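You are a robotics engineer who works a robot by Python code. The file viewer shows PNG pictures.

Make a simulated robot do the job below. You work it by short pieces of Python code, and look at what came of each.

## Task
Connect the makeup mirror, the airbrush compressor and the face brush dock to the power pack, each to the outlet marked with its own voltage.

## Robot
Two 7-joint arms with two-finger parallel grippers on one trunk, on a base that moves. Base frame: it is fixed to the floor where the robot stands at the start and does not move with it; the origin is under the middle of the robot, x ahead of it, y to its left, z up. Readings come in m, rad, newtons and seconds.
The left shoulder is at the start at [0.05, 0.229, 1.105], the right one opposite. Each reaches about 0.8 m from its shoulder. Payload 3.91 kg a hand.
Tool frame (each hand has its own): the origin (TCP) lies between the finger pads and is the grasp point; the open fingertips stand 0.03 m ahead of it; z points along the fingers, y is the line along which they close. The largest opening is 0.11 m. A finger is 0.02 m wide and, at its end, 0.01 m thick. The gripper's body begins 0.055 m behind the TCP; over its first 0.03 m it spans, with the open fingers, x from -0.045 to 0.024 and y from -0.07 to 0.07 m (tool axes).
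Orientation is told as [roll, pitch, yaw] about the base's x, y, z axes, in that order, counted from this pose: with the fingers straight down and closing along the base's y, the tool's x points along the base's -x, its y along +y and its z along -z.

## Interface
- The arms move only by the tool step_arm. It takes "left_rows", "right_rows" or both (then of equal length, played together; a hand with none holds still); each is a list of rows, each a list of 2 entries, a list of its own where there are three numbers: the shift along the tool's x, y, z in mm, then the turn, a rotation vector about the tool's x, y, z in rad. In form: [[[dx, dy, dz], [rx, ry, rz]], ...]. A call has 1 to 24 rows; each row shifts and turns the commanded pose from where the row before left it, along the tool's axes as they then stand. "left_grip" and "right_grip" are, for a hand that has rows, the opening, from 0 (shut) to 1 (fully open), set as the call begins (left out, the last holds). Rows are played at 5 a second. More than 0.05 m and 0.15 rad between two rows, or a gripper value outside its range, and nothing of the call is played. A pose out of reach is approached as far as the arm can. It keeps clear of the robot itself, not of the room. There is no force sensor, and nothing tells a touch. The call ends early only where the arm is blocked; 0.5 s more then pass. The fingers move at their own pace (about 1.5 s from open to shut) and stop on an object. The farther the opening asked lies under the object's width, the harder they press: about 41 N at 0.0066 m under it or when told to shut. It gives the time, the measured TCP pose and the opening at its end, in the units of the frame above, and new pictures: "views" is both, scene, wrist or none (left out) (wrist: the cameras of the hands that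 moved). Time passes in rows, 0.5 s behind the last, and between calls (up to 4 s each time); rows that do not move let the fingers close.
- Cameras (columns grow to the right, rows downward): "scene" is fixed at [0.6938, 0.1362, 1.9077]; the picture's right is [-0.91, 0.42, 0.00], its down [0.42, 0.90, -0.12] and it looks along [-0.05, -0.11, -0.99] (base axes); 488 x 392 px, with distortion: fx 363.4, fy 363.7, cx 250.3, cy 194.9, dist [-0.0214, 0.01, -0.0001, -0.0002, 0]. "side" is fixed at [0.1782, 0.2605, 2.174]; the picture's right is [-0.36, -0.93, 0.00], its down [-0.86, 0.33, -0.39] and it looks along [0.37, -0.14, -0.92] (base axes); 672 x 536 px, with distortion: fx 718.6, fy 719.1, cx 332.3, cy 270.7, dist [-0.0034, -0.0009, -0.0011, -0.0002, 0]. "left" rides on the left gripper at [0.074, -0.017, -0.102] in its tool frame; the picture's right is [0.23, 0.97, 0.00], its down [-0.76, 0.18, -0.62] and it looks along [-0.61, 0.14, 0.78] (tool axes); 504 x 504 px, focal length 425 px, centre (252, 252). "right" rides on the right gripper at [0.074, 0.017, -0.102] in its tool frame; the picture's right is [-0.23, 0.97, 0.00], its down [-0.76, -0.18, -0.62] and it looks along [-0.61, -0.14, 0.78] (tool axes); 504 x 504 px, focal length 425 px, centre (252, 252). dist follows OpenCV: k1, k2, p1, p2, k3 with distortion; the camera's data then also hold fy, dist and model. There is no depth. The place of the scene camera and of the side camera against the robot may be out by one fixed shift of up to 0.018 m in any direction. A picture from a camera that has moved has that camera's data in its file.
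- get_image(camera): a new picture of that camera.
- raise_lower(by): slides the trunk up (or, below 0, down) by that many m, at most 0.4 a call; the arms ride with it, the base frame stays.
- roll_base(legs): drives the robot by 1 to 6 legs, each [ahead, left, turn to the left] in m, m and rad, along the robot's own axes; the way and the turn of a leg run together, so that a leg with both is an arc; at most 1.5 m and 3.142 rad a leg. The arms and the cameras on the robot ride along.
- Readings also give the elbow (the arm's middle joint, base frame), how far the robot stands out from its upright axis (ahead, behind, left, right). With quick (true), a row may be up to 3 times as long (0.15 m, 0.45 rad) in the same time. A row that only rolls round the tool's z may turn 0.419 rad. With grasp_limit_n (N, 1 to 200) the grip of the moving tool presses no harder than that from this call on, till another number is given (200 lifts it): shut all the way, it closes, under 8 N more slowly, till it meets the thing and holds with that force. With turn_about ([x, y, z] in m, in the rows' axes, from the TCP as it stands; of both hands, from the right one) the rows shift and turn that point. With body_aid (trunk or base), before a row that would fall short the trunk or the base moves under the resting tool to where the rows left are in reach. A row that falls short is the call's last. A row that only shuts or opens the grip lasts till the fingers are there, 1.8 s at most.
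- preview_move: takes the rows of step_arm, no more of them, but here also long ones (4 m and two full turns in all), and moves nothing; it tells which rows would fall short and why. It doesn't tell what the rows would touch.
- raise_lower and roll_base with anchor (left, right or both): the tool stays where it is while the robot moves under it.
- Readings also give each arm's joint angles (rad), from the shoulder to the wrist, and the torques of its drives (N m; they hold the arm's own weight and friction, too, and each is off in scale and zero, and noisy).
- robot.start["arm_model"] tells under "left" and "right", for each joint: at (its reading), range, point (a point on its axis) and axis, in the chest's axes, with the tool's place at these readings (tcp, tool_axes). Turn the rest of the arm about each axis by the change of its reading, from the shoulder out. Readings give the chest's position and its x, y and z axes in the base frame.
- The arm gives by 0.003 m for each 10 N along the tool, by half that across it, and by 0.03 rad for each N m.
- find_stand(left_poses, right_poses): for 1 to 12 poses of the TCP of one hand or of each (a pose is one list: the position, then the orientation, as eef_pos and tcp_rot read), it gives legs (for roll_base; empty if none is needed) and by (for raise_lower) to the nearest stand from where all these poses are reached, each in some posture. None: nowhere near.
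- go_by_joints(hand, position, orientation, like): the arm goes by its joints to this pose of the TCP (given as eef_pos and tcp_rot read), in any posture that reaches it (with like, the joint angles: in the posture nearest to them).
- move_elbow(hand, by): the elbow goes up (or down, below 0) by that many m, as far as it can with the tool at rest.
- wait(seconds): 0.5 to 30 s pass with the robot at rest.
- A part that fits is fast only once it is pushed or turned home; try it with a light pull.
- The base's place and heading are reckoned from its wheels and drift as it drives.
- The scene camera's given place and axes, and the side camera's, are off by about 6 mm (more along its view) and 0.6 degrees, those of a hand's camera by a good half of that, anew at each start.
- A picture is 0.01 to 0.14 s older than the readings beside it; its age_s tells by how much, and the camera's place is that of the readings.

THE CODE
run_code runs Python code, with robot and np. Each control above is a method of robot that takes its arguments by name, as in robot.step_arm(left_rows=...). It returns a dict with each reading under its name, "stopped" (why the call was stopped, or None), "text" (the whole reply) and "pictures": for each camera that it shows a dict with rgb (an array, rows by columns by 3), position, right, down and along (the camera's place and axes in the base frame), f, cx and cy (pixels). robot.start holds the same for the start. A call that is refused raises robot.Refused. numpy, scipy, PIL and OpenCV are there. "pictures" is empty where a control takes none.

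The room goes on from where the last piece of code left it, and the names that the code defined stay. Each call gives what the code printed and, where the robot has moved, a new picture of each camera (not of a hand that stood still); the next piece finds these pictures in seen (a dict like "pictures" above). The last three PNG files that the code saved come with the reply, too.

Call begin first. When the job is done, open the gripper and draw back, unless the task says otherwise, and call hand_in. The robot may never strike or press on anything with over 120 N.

Request:
begin()

```text
The code runs in /workdir/runs/start0.
time_s: 0.0
left_eef_pos: [0.4744, 0.0976, 1.1436]
left_tcp_rot: [-0.001, 0.001, 0.001]
left_opening: 0.1099
left_joint angles: [1.99, 0.396, -1.456, 1.358, -1.234, 1.913, -2.098]
left_joint torques: [12.57, 0.15, 5.83, -0.5, 0.02, -0.04, -0.03]
left_elbow: [0.3144, 0.3313, 1.2227]
right_eef_pos: [0.3657, -0.1996, 1.1185]
right_tcp_rot: [0.0, -0.001, 0.001]
right_opening: 0.11
right_joint angles: [1.855, 0.838, -1.213, 1.944, -1.152, 2.011, -1.904]
right_joint torques: [9.16, -1.43, 4.68, -1.23, 0.04, -0.02, 0.0]
right_elbow: [0.2618, -0.4475, 1.1768]
trunk travel left (down, up): [-0.325, 0.178]
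robot x, y, heading: [0.0004, -0.0006, -0.001]
stands out: [0.521, 0.295, 0.396, 0.515]
chest position: [-0.0008, -0.0, 1.1047]
chest axes: [[1.0, 0.0, 0.0], [0.0, 1.0, 0.0], [0.0, 0.0, 1.0]]
at 0 s; pictures: scene, right, left, side
```

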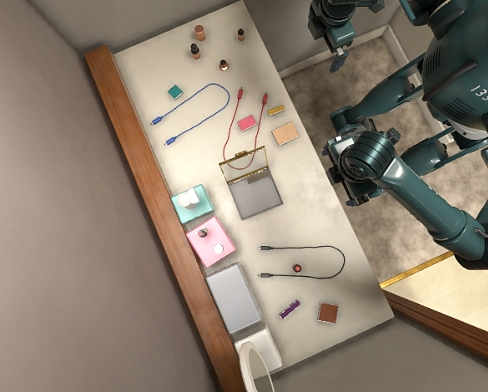

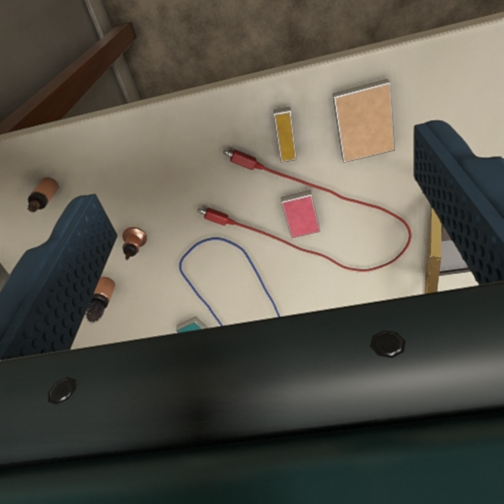

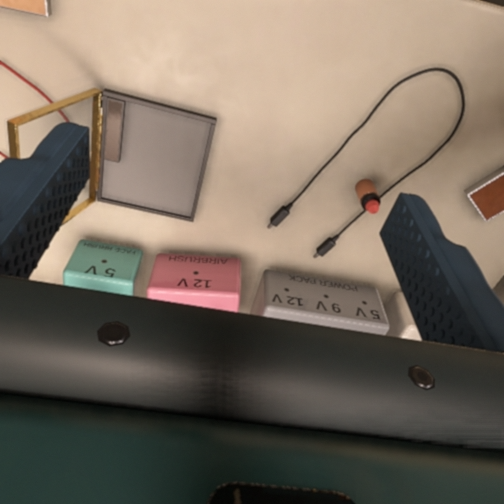

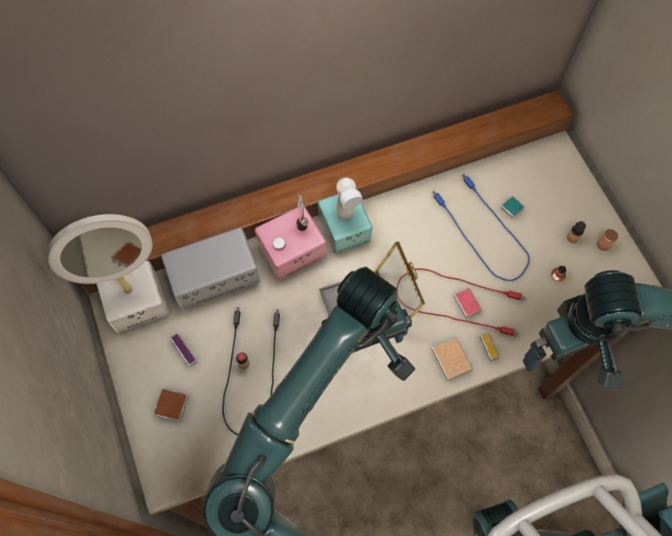

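```python
import numpy as np, cv2, time
from PIL import Image
S=robot.start
print(S.keys())
for k,p in S['pictures'].items():
    print(k,{a:(b if a!='rgb' else b.shape) for a,b in p.items()})
print(S['arm_model'])
def save(p,name,scale=2,box=None):
    im=p['rgb'] if isinstance(p,dict) else p
    if box: im=im[box[1]:box[3],box[0]:box[2]]
    im=cv2.resize(im,None,fx=scale,fy=scale,interpolation=cv2.INTER_CUBIC)
    Image.fromarray(im).save(name)
save(S['pictures']['side'],'a.png',3,(30,150,450,460))
save(S['pictures']['left'],'b.png',2.5)
save(S['pictures']['scene'],'c.png',3,(80,0,420,392))
```

```text
dict_keys(['stopped', 'text', 'time_s', 'left_eef_pos', 'left_tcp_rot', 'left_opening', 'left_joint angles', 'left_joint torques', 'left_elbow', 'right_eef_pos', 'right_tcp_rot', 'right_opening', 'right_joint angles', 'right_joint torques', 'right_elbow', 'trunk travel left (down, up)', 'robot x, y, heading', 'stands out', 'chest position', 'chest axes', 'pictures', 'arm_model'])
scene {'position': array([0.6938, 0.1362, 1.9077]), 'right': array([-0.9064,  0.4224,  0.    ]), 'down': array([ 0.4192,  0.8995, -0.1228]), 'along': array([-0.0519, -0.1113, -0.9924]), 'f': 363.4, 'cx': 250.3, 'cy': 194.9, 'fy': 363.7, 'dist': array([-0.0214,  0.01  , -0.0001, -0.0002,  0.    ]), 'model': 'radial', 'age_s': 0.043, 'rgb': (392, 488, 3)}
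right {'position': array([ 0.2915, -0.1844,  1.2204]), 'right': array([0.227 , 0.9739, 0.0013]), 'down': array([ 0.7619, -0.1785,  0.6227]), 'along': array([ 0.6066, -0.1404, -0.7825]), 'f': 424.9, 'cx': 252.0, 'cy': 252.0, 'age_s': 0.036, 'rgb': (504, 504, 3)}
left {'position': array([0.4003, 0.0806, 1.2436]), 'right': array([-2.290e-01,  9.734e-01, -5.000e-04]), 'down': array([0.7612, 0.1793, 0.6233]), 'along': array([ 0.6068,  0.1424, -0.782 ]), 'f': 424.9, 'cx': 252.0, 'cy': 252.0, 'age_s': 0.028, 'rgb': (504, 504, 3)}
side {'position': array([0.1782, 0.2605, 2.174 ]), 'right': array([-0.3608, -0.9327,  0.    ]), 'down': array([-0.8569,  0.3315, -0.3948]), 'along': array([ 0.3682, -0.1424, -0.9188]), 'f': 718.6, 'cx': 332.3, 'cy': 270.7, 'fy': 719.1, 'dist': array([-0.0034, -0.0009, -0.0011, -0.0002,  0.    ]), 'model': 'radial', 'age_s': 0.041, 'rgb': (536, 672, 3)}
{'left': {'at': [1.99002, 0.39689, -1.45473, 1.35769, -1.2336, 1.91253, -2.09841], 'range': [[-1.15192, 2.96706], [-0.40143, 2.56563], [-2.56563, 2.56563], [0.03491, 2.51327], [-2.86234, 2.86234], [-2.00713, 2.00713], [-3.00197, 3.00197]], 'point': [[0.05, 0.1646, 0.0], [0.05, 0.229, 0.0], [0.1283, 0.2649, 0.0349], [0.3172, 0.3305, 0.1216], [0.378, 0.2638, 0.16], [0.4749, 0.0978, 0.2285], [0.4749, 0.0978, 0.1735]], 'axis': [[0.0, -1.0, 0.0], [-0.407, 0.0, 0.9134], [-0.8424, -0.3865, -0.3754], [0.4451, -0.1067, -0.8891], [-0.4748, 0.8136, -0.3354], [0.8637, 0.504, -0.0001], [0.0, 0.0003, 1.0]], 'slides': [False, False, False, False, False, False, False], 'tcp': [0.4749, 0.0978, 0.0385], 'tool_axes': [[-1.0, -0.0006, 0.0], [-0.0006, 1.0, -0.0003], [0.0, -0.0003, -1.0]]}, 'right': {'at': [1.85476, 0.83793, -1.21335, 1.94447, -1.15174, 2.00992, -1.90485], 'range': [[-1.15192, 2.96706], [-0.40143, 2.56563], [-2.56563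, 2.56563], [0.03491, 2.51327], [-2.86234, 2.86234], [-2.00713, 2.00713], [-3.00197, 3.00197]], 'point': [[0.05, -0.1646, 0.0], [0.05, -0.229, 0.0], [0.1097, -0.2981, 0.0174], [0.2605, -0.4469, 0.0687], [0.3051, -0.3741, 0.117], [0.3656, -0.1997, 0.2038], [0.3656, -0.1996, 0.1488]], 'axis': [[0.0, -1.0, 0.0], [0.2801, 0.0, -0.96], [0.6423, -0.7432, 0.1874], [-0.512, -0.2341, 0.8265], [0.2965, 0.8549, 0.4258], [-0.9448, 0.3278, -0.0002], [0.0004, 0.0005, -1.0]], 'slides': [False, False, False, False, False, False, False], 'tcp': [0.3657, -0.1996, 0.0138], 'tool_axes': [[-1.0, -0.0001, -0.0004], [-0.0001, 1.0, 0.0005], [0.0004, 0.0005, -1.0]]}}
at 0 s; pictures: a.png, b.png, c.png
```

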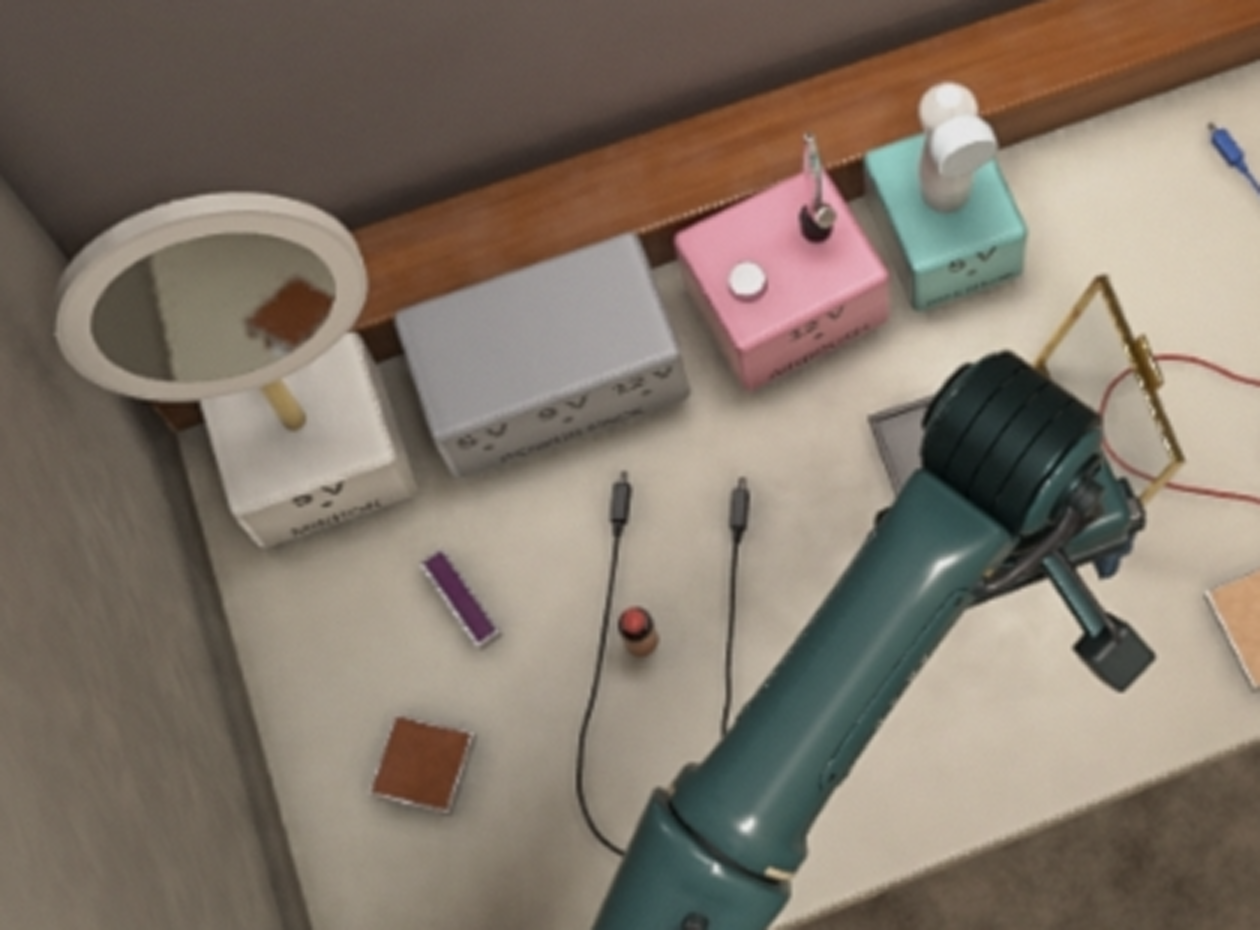

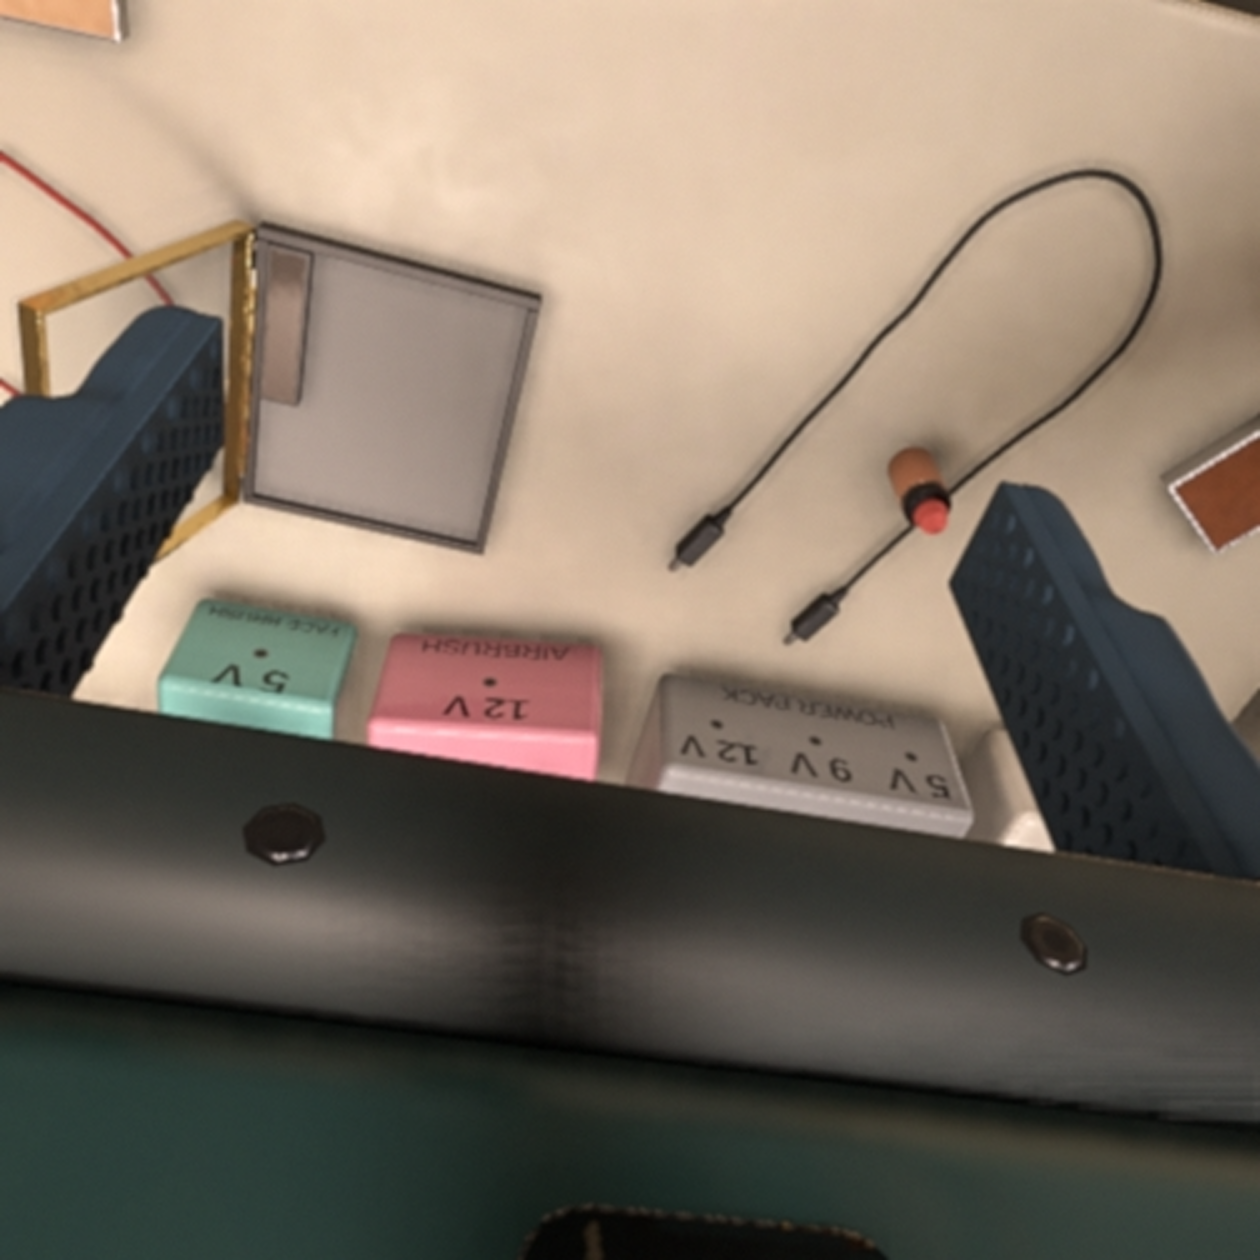

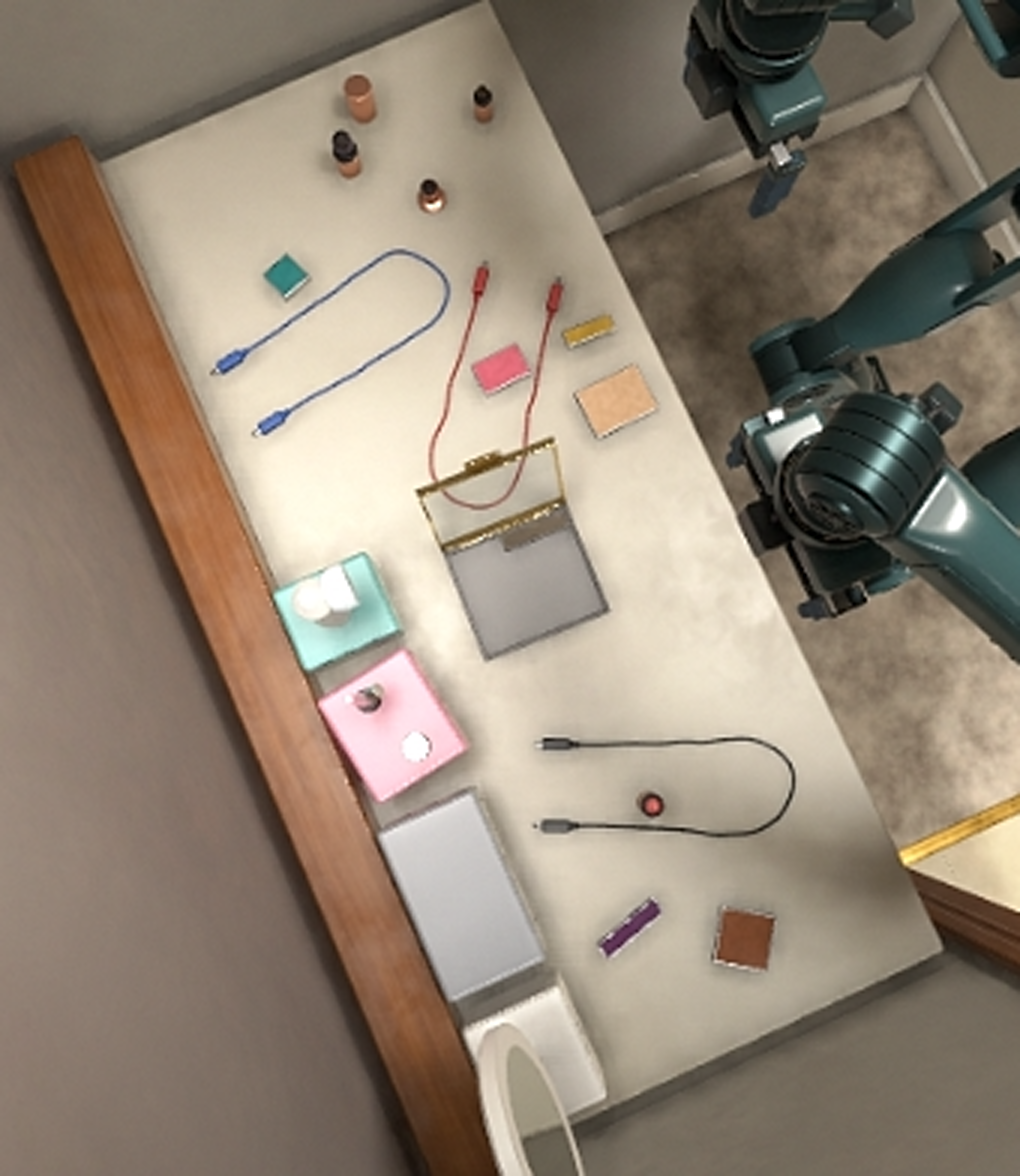

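```python
from scipy.spatial.transform import Rotation as Rot
from scipy.optimize import least_squares
np.set_printoptions(precision=4,suppress=True,linewidth=160)
def Kof(p): return np.array([[p['f'],0,p['cx']],[0,p.get('fy',p['f']),p['cy']],[0,0,1.]])
def Rof(p): return np.array([p['right'],p['down'],p['along']])
def ray(p,u,v):
    d=p.get('dist',np.zeros(5))
    n=cv2.undistortPoints(np.array([[[u,v]]],float),Kof(p),np.array(d,float))[0,0]
    r=Rof(p).T@np.array([n[0],n[1],1]); return np.array(p['position']),r/np.linalg.norm(r)
def proj(p,X):
    X=np.atleast_2d(X); c=(X-p['position'])@Rof(p).T
    o,_=cv2.projectPoints(c.reshape(-1,1,3),np.zeros(3),np.zeros(3),Kof(p),np.array(p.get('dist',np.zeros(5)),float))
    return o.reshape(-1,2)
def onz(p,u,v,z):
    o,r=ray(p,u,v); return o+r*(z-o[2])/r[2]
def tri(obs):
    A=np.zeros((3,3));b=np.zeros(3);rs=[]
    for p,u,v in obs:
        o,r=ray(p,u,v);M=np.eye(3)-np.outer(r,r);A+=M;b+=M@o;rs.append((o,M))
    X=np.linalg.solve(A,b)
    return X,np.array([np.linalg.norm(M@(X-o)) for o,M in rs])
P0=S['pictures']
sc=lambda x,y:(P0['scene'],x/3+80-1/3,y/3-1/3)
sd=lambda x,y:(P0['side'],x/3+30-1/3,y/3+150-1/3)
lf=lambda x,y:(P0['left'],x/2.5-.3,y/2.5-.3)
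print('blk1',tri([sc(556,744),sd(739,505),lf(699,541)]))
print('blk2',tri([sc(555,826),sd(620,500),lf(814,616)]))
print('lip top',tri([sc(652,804),sd(635,622),lf(931,516)]))
print('5V face',tri([sd(974,274),lf(261,653)]))
print('12V air',tri([sd(819,335),lf(489,683)]))
print('12V',tri([sd(645,393),lf(716,724)]))
print('9V',tri([sd(567,420),lf(815,741)]))
print('5V',tri([sd(488,447),lf(910,757)]))
print('box corner',tri([sc(487,657),sd(870,416),lf(483,551)]))
print('lid',tri([sc(418,492),sd(1102,278)]), tri([sc(553,440),sd(1181,459),lf(22,303)]))
print('pack top corners',tri([sc(473,790),sd(680,349)]),tri([sc(380,832),sd(635,234)]),tri([sc(452,998),sd(397,316)]))
print('red',tri([sc(481,280),(P0['side'],515,295),(P0['right'],215,216)]),tri([sc(555,296),(P0['side'],506,330),(P0['right'],243,159)]))
print('blue',tri([sc(232,360),(P0['side'],469,183)]),tri([sc(272,422),(P0['side'],439,200)]))
```

```text
blk1 (array([0.6666, 0.1817, 0.8177]), array([0.0068, 0.0106, 0.0052]))
blk2 (array([0.7021, 0.2543, 0.8089]), array([0.007 , 0.0109, 0.006 ]))
lip top (array([0.6088, 0.2711, 0.8457]), array([0.007 , 0.0111, 0.0078]))
5V face (array([ 0.7487, -0.0115,  0.8621]), array([0.0035, 0.0035]))
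12V air (array([0.753 , 0.0975, 0.8475]), array([0.0061, 0.0061]))
12V (array([0.7648, 0.2196, 0.832 ]), array([0.0077, 0.0077]))
9V (array([0.7667, 0.2754, 0.8292]), array([0.0075, 0.0075]))
5V (array([0.7688, 0.3314, 0.8261]), array([0.0072, 0.0072]))
box corner (array([0.691 , 0.0786, 0.8275]), array([0.0096, 0.0109, 0.0017]))
lid (array([ 0.6849, -0.0772,  0.9357]), array([0.0091, 0.0091])) (array([ 0.5544, -0.0688,  0.9409]), array([0.0084, 0.0055, 0.0038]))
pack top corners (array([0.7553, 0.1873, 0.8856]), array([0.0088, 0.0088])) (array([0.8508, 0.187 , 0.8744]), array([0.0097, 0.0097])) (array([0.8553, 0.3539, 0.8611]), array([0.0102, 0.0102]))
red (array([ 0.5338, -0.2791,  0.8324]), array([0.0061, 0.0088, 0.0028])) (array([ 0.4735, -0.2309,  0.8336]), array([0.0065, 0.011 , 0.0049]))
blue (array([ 0.7971, -0.3001,  0.8445]), array([0.0097, 0.0097])) (array([ 0.7873, -0.2279,  0.8329]), array([0.01, 0.01]))
at 0 s; pictures: none, as the robot has not moved
```

```python
R0=np.diag([-1.,1,-1])
def rpy2R(r): return Rot.from_euler('xyz',r).as_matrix()@R0
def R2rpy(R): return Rot.from_matrix(R@R0).as_euler('xyz')
def RR(tilt=0,yaw=0,roll=0): # tilt: fingers lean ahead (deg), yaw about z
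    return rpy2R(np.radians([roll,-tilt,yaw]))
last=dict(S)
def pose(h,r=None):
    r=r or last
    return np.array(r[h+'_eef_pos']),rpy2R(r[h+'_tcp_rot'])
cmd={h:pose(h) for h in('left','right')}
LOG=[]
def upd(r):
    global last
    last=r
    return r
def mkrows(p0,Ra,p1,Rb,n):
    rows=[];rv=Rot.from_matrix(Ra.T@Rb).as_rotvec()/n
    R=Ra.copy();d=(p1-p0)/n
    for i in range(n):
        rows.append([list(map(float,R.T@d*1000)),list(map(float,rv))]);R=R@Rot.from_rotvec(rv).as_matrix()
    return rows
def nrows(p0,Ra,p1,Rb,step,rstep):
    return max(1,int(np.ceil(max(np.linalg.norm(p1-p0)/step,np.linalg.norm(Rot.from_matrix(Ra.T@Rb).as_rotvec())/rstep)-1e-9)))
def stat(h=None):
    for k in ([h] if h else ['left','right']):
        p,R=pose(k)
        print(k,p,np.degrees(last[k+'_tcp_rot']).round(2),'open',last[k+'_opening'],'err mm',((p-cmd[k][0])*1000).round(1),'elbow',np.array(last[k+'_elbow']),'q',np.array(last[k+'_joint angles']).round(2))
def move(tg,step=0.025,rstep=0.1,grip=None,views='none',verbose=True,**kw):
    # tg: {hand:(pos or None,R or None)}
    T={h:(np.array(cmd[h][0] if p is None else p,float),cmd[h][1] if R is None else R) for h,(p,R) in tg.items()}
    n=max(nrows(*cmd[h],*T[h],step,rstep) for h in T)
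    rows={h:mkrows(*cmd[h],*T[h],n) for h in T}
    for i in range(0,n,24):
        a={h+'_rows':rows[h][i:i+24] for h in T}
        if grip and i==0:
            for h,g in grip.items(): a[h+'_grip']=float(g)
        r=upd(robot.step_arm(views=views if i+24>=n else 'none',**a,**kw))
        if r['stopped']:
            print('STOPPED',r['stopped']);print(r['text'])
            for h in T: cmd[h]=pose(h)
            raise RuntimeError('stopped')
    for h in T: cmd[h]=T[h]
    if verbose:
        for h in T: stat(h)
    return r
def mv(h,p=None,R=None,g=None,**kw): return move({h:(p,R)},grip=None if g is None else {h:g},**kw)
def prev(h,wps):
    p0,Ra=cmd[h];rows=[]
    for p,R in wps:
        p=np.array(p,float);n=nrows(p0,Ra,p,R,0.15,0.5);rows+=mkrows(p0,Ra,p,R,n);p0,Ra=p,R
    r=robot.preview_move(**{h+'_rows':rows});print(r['text']);return r
def snap(c):
    r=robot.get_image(camera=c);p=dict(r['pictures'][c]);p['cam']=c
    if c in cmd:
        p['tcp']=pose(c,r if c+'_eef_pos' in r else last);p['cmd']=(cmd[c][0].copy(),cmd[c][1].copy())
    LOG.append(p);p['id']=len(LOG)-1
    return p
for n,(x,y) in dict(FR=(487,2),BR=(103,162),FL=(940,952),BL=(580,1122)).items(): print(n,onz(*sc(x,y),0.82))
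print('wall foot R',onz(*sc(610,258),0.0),onz(*sc(915,100),0),'door',onz(*sc(905,858),0),onz(*sc(1018,805),0))
prev('left',[([0.55,0.27,1.08],RR(10))])
r=robot.get_image(camera='left');print(r.keys(),r['text'])
```

```text
FR [ 0.3925 -0.5738  0.82  ]
BR [ 0.8391 -0.5797  0.82  ]
FL [0.4116 0.514  0.82  ]
BL [0.7952 0.5075 0.82  ]
wall foot R [ 0.1751 -0.5504  0.    ] [-0.4803 -0.5903 -0.    ] door [0.181  0.6341 0.    ] [-0.0379  0.638   0.    ]
every row is in reach
dict_keys(['stopped', 'text', 'taken', 'pictures']) taken
at 0 s; pictures: scene, side
```

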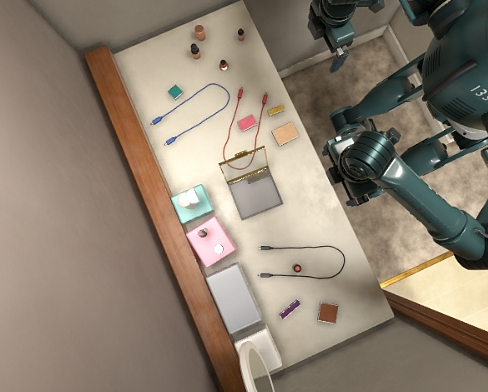

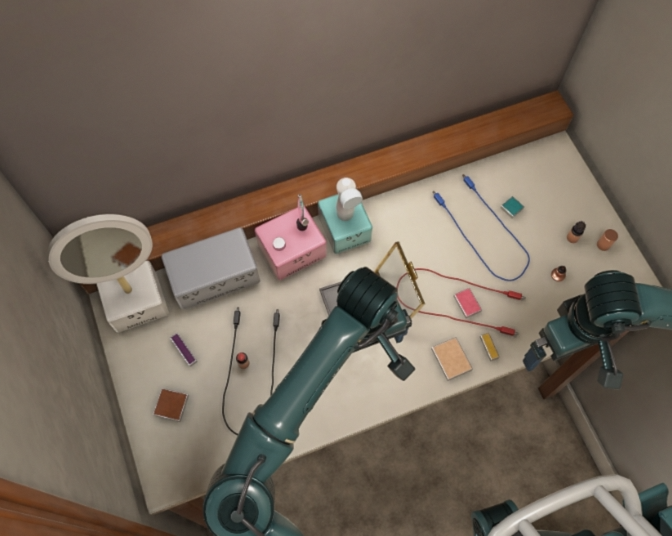

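```python
p=snap('left');q=snap('right')
mv('left',[0.52,0.18,1.08],RR(8));print(last['stands out']);a=snap('left')
mv('left',[0.58,0.26,1.02],RR(12));print(last['stands out']);b=snap('left')
save(a,'a.png',2,(0,0,504,370));save(b,'b.png',2,(0,0,504,370))
for p in LOG:
    t,R=p['tcp'];print(p['cam'],R.T@(p['position']-t),R.T@p['along'],R.T@p['right'])
```

```text
left [0.5204 0.1801 1.0799] [ 0.11 -7.85 -0.06] open 0.1099 err mm [ 0.4  0.1 -0.1] elbow [0.2904 0.3934 1.2058] q [ 1.98  0.62 -1.66  1.49 -1.36  1.66 -2.28]
[0.557, 0.295, 0.459, 0.515]
left [0.5796 0.2612 1.0196] [  0.06 -11.97  -0.17] open 0.1099 err mm [-0.4  1.2 -0.4] elbow [0.288 0.416 1.168] q [ 1.85  0.72 -1.7   1.35 -1.5   1.5  -2.53]
[0.612, 0.295, 0.484, 0.515]
left [ 0.0742 -0.017  -0.0999] [-0.6077  0.1426  0.7813] [ 0.228   0.9736 -0.0002]
right [ 0.0741  0.0153 -0.102 ] [-0.6057 -0.141   0.7831] [-0.228   0.9737 -0.0011]
left [ 0.073  -0.0161 -0.1001] [-0.6061  0.1416  0.7827] [ 0.2272  0.9739 -0.0003]
left [ 0.0732 -0.0177 -0.1005] [-0.6074  0.1412  0.7817] [0.2276 0.9737 0.0011]
at 3 s; pictures: scene, left, side, a.png, b.png
```

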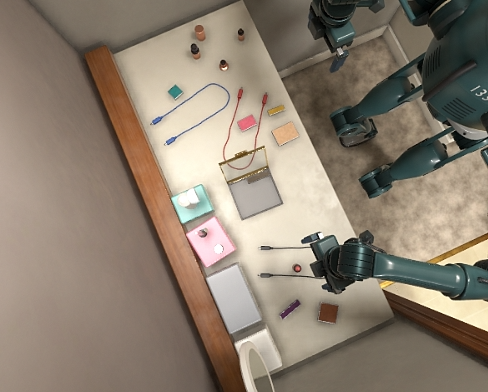

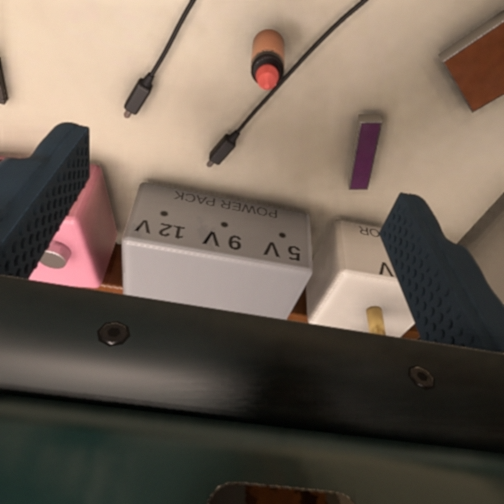

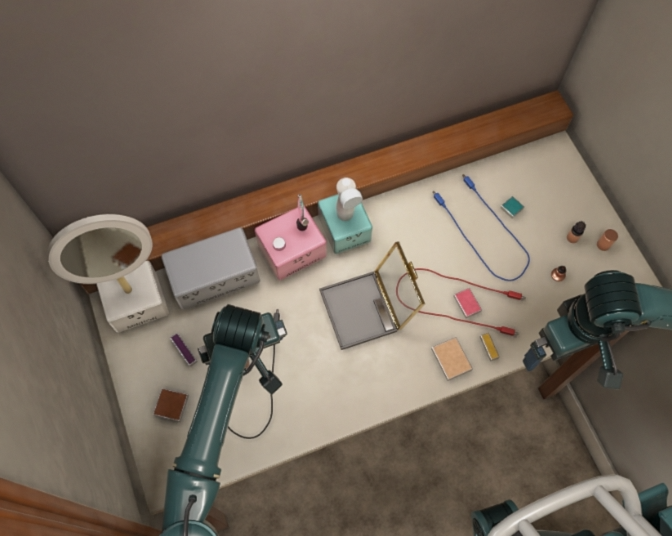

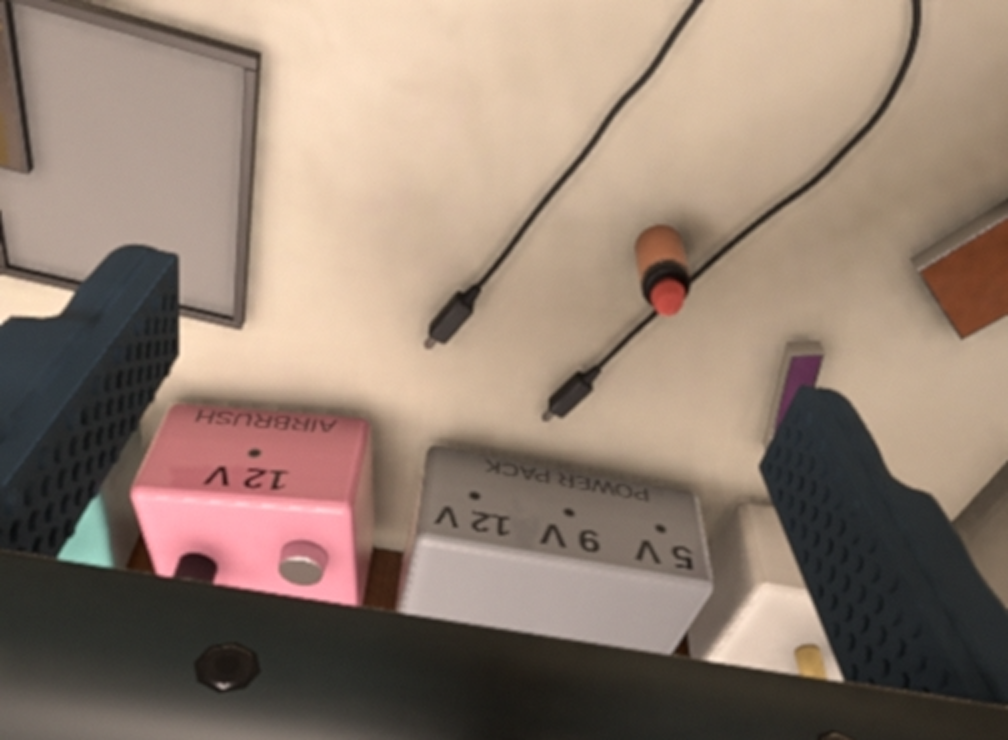

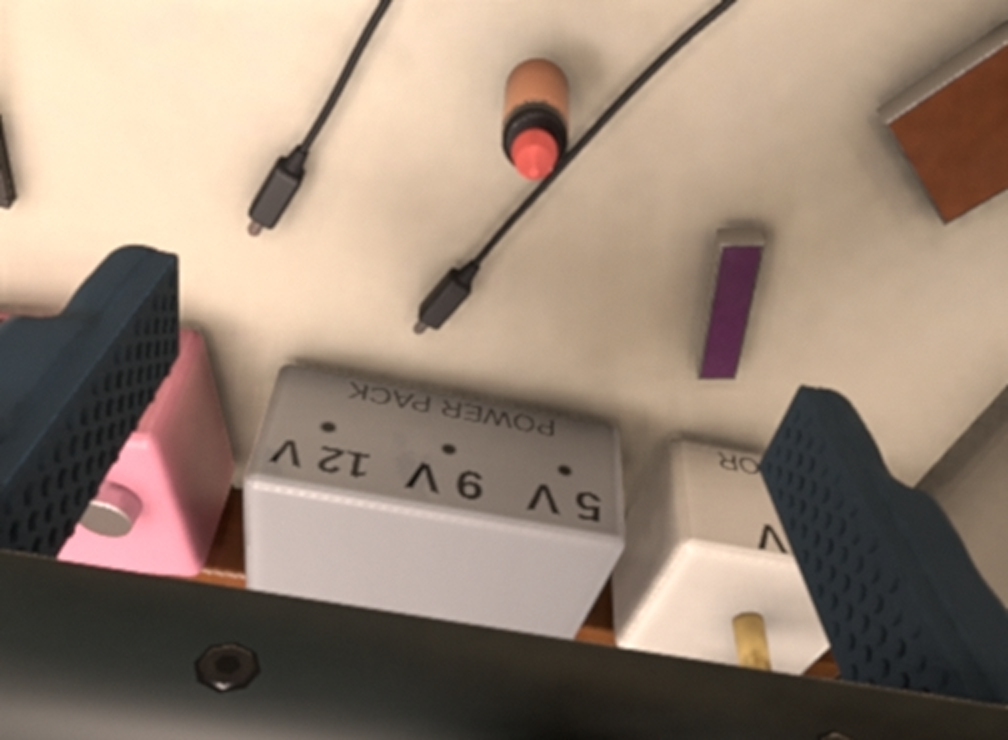

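```python
ims=[]
for pp,R in [([0.61,0.30,0.97],RR(28,22)),([0.63,0.27,0.95],RR(30,-10)),([0.62,0.18,0.97],RR(30,-35)),([0.62,0.12,0.99],RR(22,-25))]:
    mv('left',pp,R);print(last['stands out']);ims.append(snap('left'))
def mosaic(ps,name,scale=1.5,box=(0,0,504,360),cols=2):
    L=[cv2.resize((p['rgb'] if isinstance(p,dict) else p)[box[1]:box[3],box[0]:box[2]],None,fx=scale,fy=scale,interpolation=cv2.INTER_CUBIC) for p in ps]
    while len(L)%cols: L.append(L[0]*0)
    Image.fromarray(np.vstack([np.hstack(L[i:i+cols]) for i in range(0,len(L),cols)])).save(name)
mosaic(ims,'a.png')
```

```text
left [0.6102 0.3006 0.9704] [ -0.29 -27.96  22.06] open 0.1099 err mm [0.2 0.6 0.4] elbow [0.2779 0.4335 1.1545] q [ 1.79  0.79 -1.8   1.47 -1.85  1.27 -2.02]
[0.655, 0.295, 0.503, 0.515]
left [0.6298 0.2713 0.9506] [  0.11 -30.31 -10.2 ] open 0.1099 err mm [-0.2  1.3  0.6] elbow [0.2783 0.4399 1.1312] q [ 1.69  0.81 -1.74  1.42 -1.72  1.03 -2.65]
[0.664, 0.295, 0.505, 0.515]
left [0.6197 0.1864 0.9698] [  0.29 -30.08 -33.4 ] open 0.1099 err mm [-0.3  6.4 -0.2] elbow [0.2964 0.4117 1.1333] q [ 1.68  0.7  -1.66  1.4  -1.56  1.05 -3.01]
[0.676, 0.295, 0.48, 0.515]
left [0.6223 0.1265 0.9884] [  0.06 -21.94 -23.09] open 0.1099 err mm [ 2.3  6.5 -1.6] elbow [0.3308 0.3534 1.1545] q [ 1.75  0.48 -1.68  1.27 -1.56  1.24 -2.74]
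[0.665, 0.295, 0.42, 0.515]
at 9 s; pictures: scene, left, side, a.png
```

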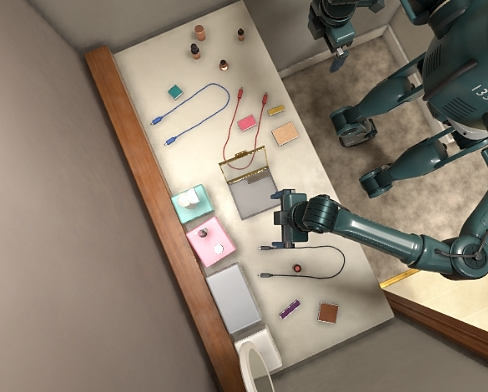

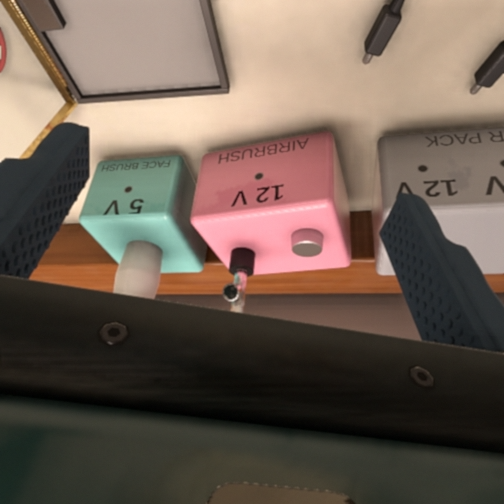

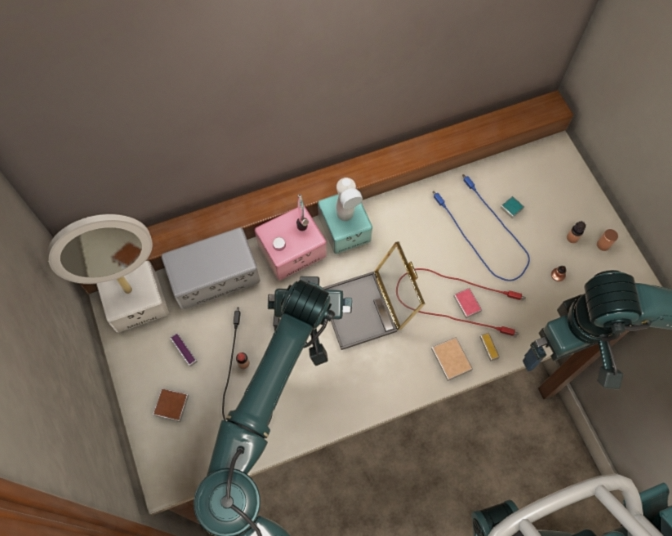

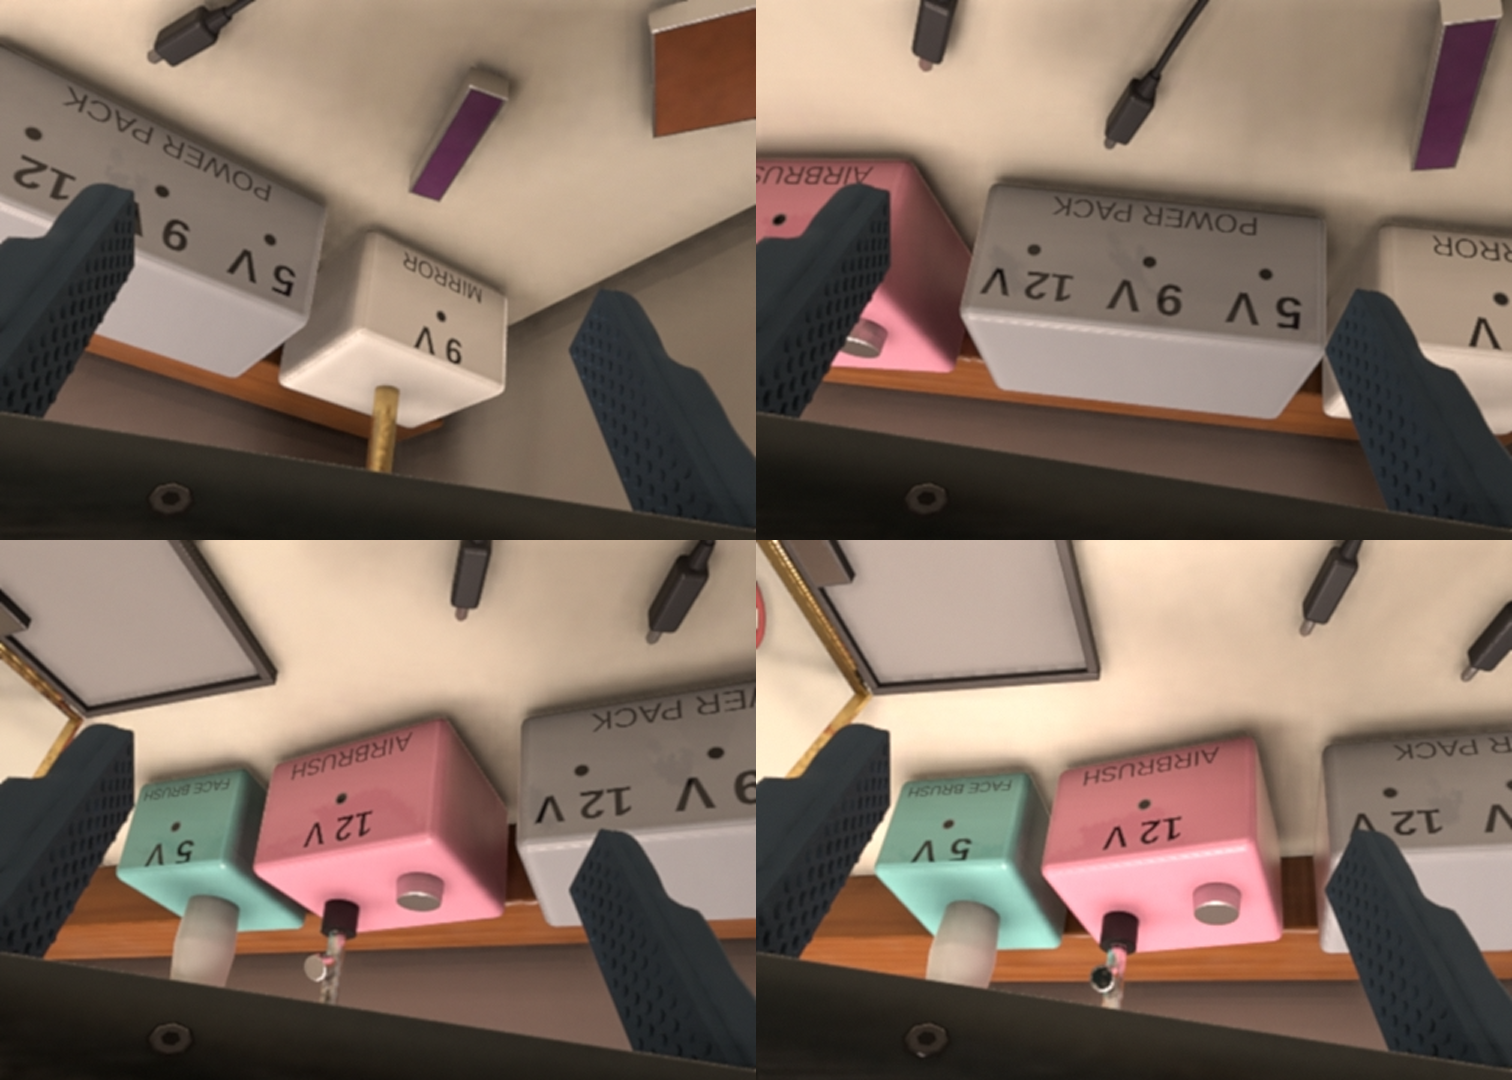

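```python
print(last['text'])
cmd['left']=pose('left')
def blob(p,u,v,r=7):
    g=p['rgb'].astype(float).sum(2)
    for it in range(3):
        ui,vi=int(round(u)),int(round(v))
        w=g[vi-r:vi+r+1,ui-r:ui+r+1]
        yy,xx=np.mgrid[-r:r+1,-r:r+1]
        rr=np.hypot(xx,yy)
        bg=np.median(w[(rr>r-1.5)&(rr<=r+.5)]);mn=np.sort(w[rr<r-2])[2]
        m=np.clip((bg-w)/(bg-mn)*2-0.5,0,1)*(rr<=r-1)
        n,lab=cv2.connectedComponents((m>0).astype(np.uint8))
        k=lab[np.unravel_index(np.argmax(m*np.exp(-rr**2/20)),m.shape)]
        m=m*(lab==k)
        u=ui+(m*xx).sum()/m.sum();v=vi+(m*yy).sum()/m.sum()
    return u,v,m.sum()
G={ # view id -> name -> guess
0:dict(F=(104,261),A=(195,273),P12=(286,289),P9=(326,296),P5=(364,302.5)),
2:dict(A=(127,226),P12=(237,248),P9=(284.5,256),P5=(330,264)),
3:dict(P12=(164,213),P9=(224,224),P5=(282,235)),
4:dict(P12=(22,89),P9=(108,127),P5=(180,160),M=(294,211)),
5:dict(A=(15.5,146),P12=(185,166),P9=(262,175),P5=(340,183),M=(496,199)),
6:dict(F=(117,191),A=(227,172),P12=(387,153),P9=(477,142)),
7:dict(F=(128,189),A=(259,176),P12=(423,168))}
OBS=[]
for i,d in G.items():
    for n,(u,v) in d.items():
        U,V,a=blob(LOG[i],u,v,7 if i>3 else 5);OBS.append((i,n,U,V));print(i,n,round(U,1),round(V,1),round(a,1),end=' | ')
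print()
for n in ['F','A','P12','P9','P5','M']:
    X,e=tri([(LOG[i],u,v) for i,m,u,v in OBS if m==n]);print(n,X,e*1000)
for p in LOG:
    t,R=p['tcp'];print(p['cam'],R.T@(p['position']-t),R.T@p['along'],R.T@p['right'])
```

```text
time_s: 8.6
left_eef_pos: [0.6223, 0.1265, 0.9884]
left_tcp_rot: [0.001, -0.383, -0.403]
left_opening: 0.1099
left_joint angles: [1.749, 0.476, -1.681, 1.269, -1.56, 1.236, -2.735]
left_joint torques: [14.85, 0.21, 6.9, 0.18, -0.08, -0.49, -0.08]
left_elbow: [0.3308, 0.3534, 1.1545]
right_eef_pos: [0.3657, -0.1993, 1.1186]
right_tcp_rot: [0.0, -0.001, 0.001]
right_opening: 0.11
right_joint angles: [1.85, 0.841, -1.215, 1.951, -1.155, 2.005, -1.904]
right_joint torques: [8.88, -0.72, 4.79, -1.27, 0.03, -0.05, -0.02]
right_elbow: [0.2616, -0.4434, 1.1766]
left joints allow a turn about the tool's z of: [0.175, -5.76]
trunk travel left (down, up): [-0.325, 0.178]
robot x, y, heading: [0.0004, -0.0006, -0.001]
stands out: [0.665, 0.295, 0.42, 0.515]
chest position: [0.0015, 0.0005, 1.1075]
chest axes: [[1.0, 0.0001, 0.0], [-0.0001, 1.0, -0.0002], [0.0, 0.0002, 1.0]]
0 F 103.8 260.9 12.3 | 0 A 195.5 272.4 12.2 | 0 P12 286.2 289.2 11.1 | 0 P9 325.6 295.8 12.0 | 0 P5 364.0 302.3 11.1 | 2 A 126.8 226.1 16.6 | 2 P12 236.9 247.4 14.1 | 2 P9 284.1 255.7 14.7 | 2 P5 329.8 263.9 14.3 | 3 P12 163.7 213.1 26.1 | 3 P9 224.0 224.1 23.5 | 3 P5 281.9 234.7 21.6 | 4 P12 21.9 88.7 71.4 | 4 P9 107.6 127.2 52.9 | 4 P5 179.6 159.4 40.9 | 4 M 293.7 210.4 28.2 | 5 A 15.0 146.1 39.1 | 5 P12 185.0 166.1 48.3 | 5 P9 261.8 174.2 48.4 | 5 P5 339.4 182.4 48.3 | 5 M 496.2 198.9 61.1 | 6 F 116.7 190.8 22.8 | 6 A 227.1 172.0 30.2 | 6 P12 387.3 153.2 51.8 | 6 P9 476.7 141.5 64.1 | 7 F 127.9 189.0 28.0 | 7 A 258.5 175.9 35.9 | 7 P12 422.3 168.1 45.5 | 
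F [ 0.7702 -0.0209  0.8394] [0.3539 0.4676 0.8205]
A [0.7647 0.0927 0.8395] [1.8269 1.4454 2.6522 1.5424 1.0118]
P12 [0.7681 0.2132 0.8387] [2.4261 1.0066 0.9495 2.2914 1.9846 2.1247 1.9016]
P9 [0.7652 0.2673 0.841 ] [2.3472 0.8813 0.947  1.8027 1.424  2.3983]
P5 [0.7628 0.3205 0.8431] [2.4676 0.8826 0.7244 0.9303 0.6623]
M [0.7545 0.4209 0.8487] [0.0529 0.0529]
left [ 0.0742 -0.017  -0.0999] [-0.6077  0.1426  0.7813] [ 0.228   0.9736 -0.0002]
right [ 0.0741  0.0153 -0.102 ] [-0.6057 -0.141   0.7831] [-0.228   0.9737 -0.0011]
left [ 0.073  -0.0161 -0.1001] [-0.6061  0.1416  0.7827] [ 0.2272  0.9739 -0.0003]
left [ 0.0732 -0.0177 -0.1005] [-0.6074  0.1412  0.7817] [0.2276 0.9737 0.0011]
left [ 0.0755 -0.0175 -0.1003] [-0.6071  0.1409  0.782 ] [ 0.2254  0.9743 -0.0007]
left [ 0.0731 -0.0183 -0.1002] [-0.6059  0.1418  0.7828] [ 0.2272  0.9738 -0.0007]
left [ 0.0745 -0.0176 -0.0996] [-0.6055  0.1413  0.7833] [0.2273 0.9739 0.0001]
left [ 0.0751 -0.0171 -0.1003] [-0.6079  0.1414  0.7814] [0.2283 0.9735 0.0014]
at 9 s; pictures: none, as the robot has not moved
```

```python
CAL={'left':np.zeros(7),'right':np.zeros(7),'scene':np.zeros(7),'side':np.zeros(7)}
def cc(p,c=None):
    c=CAL[p['cam']] if c is None else c
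    R=Rof(p);u,_,vt=np.linalg.svd(R);R=u@vt
    q=dict(p);q['position']=p['position']+R.T@c[:3]
    R2=Rot.from_rotvec(c[3:6]).as_matrix()@R
    q['right'],q['down'],q['along']=R2
    q['f']=p['f']*(1+c[6])
    if 'fy' in p:q['fy']=p['fy']*(1+c[6])
    return q
def BA(OBS,cams,usef=False,per=(0.0004,0.0008),show=True):
    names=sorted({n for _,n,_,_ in OBS});ids=sorted({i for i,_,_,_ in OBS})
    X0=np.array([tri([(cc(LOG[i]),u,v) for i,m,u,v in OBS if m==n])[0] for n in names])
    nc=len(cams)*7;nx=len(names)*3
    def unpack(x):
        C={c:x[7*k:7*k+7] for k,c in enumerate(cams)}
        return C,x[nc:nc+nx].reshape(-1,3),x[nc+nx:].reshape(-1,6)
    def res(x):
        C,X,D=unpack(x);r=[]
        V={i:cc(LOG[i],C.get(LOG[i]['cam'],CAL[LOG[i]['cam']])+np.r_[D[k],0]) for k,i in enumerate(ids)}
        for i,n,u,v in OBS: r+=list((proj(V[i],X[names.index(n)])[0]-(u,v))/0.3)
        for c in cams:
            s=1 if c in cmd else 3
            r+=list(C[c][:3]/0.003/s)+list(C[c][3:6]/0.006/min(s,2))+[C[c][6]/(0.01 if usef else 1e-6)]
        r+=list((D/np.r_[[per[0]]*3,[per[1]]*3]).ravel())
        return np.array(r)
    x0=np.r_[np.concatenate([CAL[c] for c in cams]),X0.ravel(),np.zeros(6*len(ids))]
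    s=least_squares(res,x0,x_scale=1e-3,loss='soft_l1',f_scale=3)
    C,X,D=unpack(s.x);cov=np.linalg.inv(s.jac.T@s.jac);sg=np.sqrt(np.diag(cov))
    if show:
        print('cost',2*s.cost,'n',2*len(OBS),'rms px',np.sqrt(np.mean(s.fun[:2*len(OBS)]**2))*.3,'max',np.abs(s.fun[:2*len(OBS)]).max()*.3)
        for k,c in enumerate(cams):print(c,(C[c]*1000).round(1),'+-',(sg[7*k:7*k+7]*1000).round(1))
        for k,n in enumerate(names):print(n,X[k],(sg[nc+3*k:nc+3*k+3]*1000).round(1))
        print('D rms',(np.sqrt((D**2).mean(0))*1000).round(2))
    return C,dict(zip(names,X)),dict(zip(ids,D))
C,X,D=BA(OBS,['left'])
C2,X2,D2=BA(OBS,['left'],usef=True)
```

```text
cost 24.5368294319751 n 56 rms px 0.07709556643816184 max 0.17176705050577823
left [ 1.5 -0.6 -4.2  2.1  1.  -6.4  0. ] +- [1.2 2.  0.9 2.2 2.1 2.3 0. ]
A [0.7654 0.0929 0.8378] [1.  1.3 2.1]
F [ 0.7717 -0.0219  0.8374] [1.1 1.5 2.2]
M [0.7688 0.4336 0.8386] [4.7 2.9 3.5]
P12 [0.7681 0.2144 0.8382] [1.2 1.1 2. ]
P5 [0.7674 0.3238 0.8392] [1.7 1.2 2. ]
P9 [0.7676 0.2691 0.8388] [1.5 1.1 2. ]
D rms [0.14 0.47 0.14 0.72 0.27 0.16]
cost 24.536828831965884 n 56 rms px 0.07708853912423327 max 0.1717421442235292
left [ 1.5 -0.6 -4.2  2.1  1.  -6.4  0. ] +- [1.2 2.1 1.5 2.2 2.1 2.3 4.9]
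A [0.7654 0.0929 0.8378] [1.2 1.3 2.2]
F [ 0.7717 -0.0219  0.8374] [1.2 1.6 2.3]
M [0.7688 0.4336 0.8386] [4.7 2.9 3.6]
P12 [0.7681 0.2144 0.8382] [1.4 1.1 2.1]
P5 [0.7674 0.3238 0.8392] [1.8 1.2 2.1]
P9 [0.7676 0.2691 0.8388] [1.6 1.1 2.1]
D rms [0.14 0.47 0.14 0.72 0.27 0.16]
at 9 s; pictures: none, as the robot has not moved
```

```python
CAL['left']=C['left']
_move=move
def move(tg,**kw):
    r=_move(tg,**kw)
    for h in tg:
        p,R=pose(h)
        if np.linalg.norm(p-cmd[h][0])>0.003 or Rot.from_matrix(R.T@cmd[h][1]).magnitude()>0.015:
            print('!! off target',h,((p-cmd[h][0])*1000).round(1),np.degrees(Rot.from_matrix(R.T@cmd[h][1]).magnitude()).round(2))
    ex=[l for l in r['text'].split('\n') if not l.startswith(('time_s','left_','right_','trunk travel','robot x','stands out','chest '))]
    if ex: print(ex)
    if kw.get('verbose',True):print('out',r['stands out'],'chest',r['chest position'])
    return r
mv('left',[0.52,0.27,1.04],RR(0,-10));snap('left')
ims=[]
for pp,R in [([0.45,-0.17,1.10],RR(5,0)),([0.55,-0.12,1.07],RR(12,15)),([0.58,-0.03,1.04],RR(20,28))]:
    mv('right',pp,R);ims.append(snap('right'))
mosaic([LOG[8]]+ims,'a.png')
```

```text
left [0.5207 0.2709 1.0402] [ -0.17  -0.23 -10.37] open 0.1099 err mm [0.7 0.9 0.2] elbow [0.2679 0.4324 1.184 ] q [ 1.93  0.78 -1.72  1.42 -1.33  1.7  -2.68]
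["left joints allow a turn about the tool's z of: [0.349, -5.76]"]
out [0.568, 0.295, 0.499, 0.515] chest [0.0006, -0.0001, 1.1041]
right [ 0.4492 -0.1705  1.0997] [ 0.06 -4.93 -0.06] open 0.11 err mm [-0.8 -0.5 -0.3] elbow [ 0.2814 -0.413   1.1953] q [ 1.94  0.7  -1.47  1.72 -1.31  1.81 -2.08]
["right joints allow a turn about the tool's z of: [5.236, -0.873]"]
out [0.568, 0.295, 0.499, 0.478] chest [-0.0001, -0.0006, 1.1067]
right [ 0.5498 -0.121   1.0692] [ -0.06 -11.63  15.13] open 0.11 err mm [-0.2 -1.  -0.8] elbow [ 0.3251 -0.3525  1.1799] q [ 1.83  0.47 -1.49  1.38 -1.5   1.65 -2.49]
["right joints allow a turn about the tool's z of: [5.411, -0.524]"]
out [0.586, 0.295, 0.499, 0.417] chest [-0.0002, -0.0006, 1.1067]
right [ 0.5791 -0.0292  1.0393] [ -0.11 -19.94  28.07] open 0.11 err mm [-0.9  0.8 -0.7] elbow [ 0.3481 -0.2971  1.1679] q [ 1.77  0.29 -1.52  1.28 -1.59  1.43 -2.63]
["right joints allow a turn about the tool's z of: [5.585, -0.349]"]
out [0.627, 0.295, 0.499, 0.362] chest [-0.0004, -0.0008, 1.1051]
at 14 s; pictures: scene, right, left, side, a.png
```

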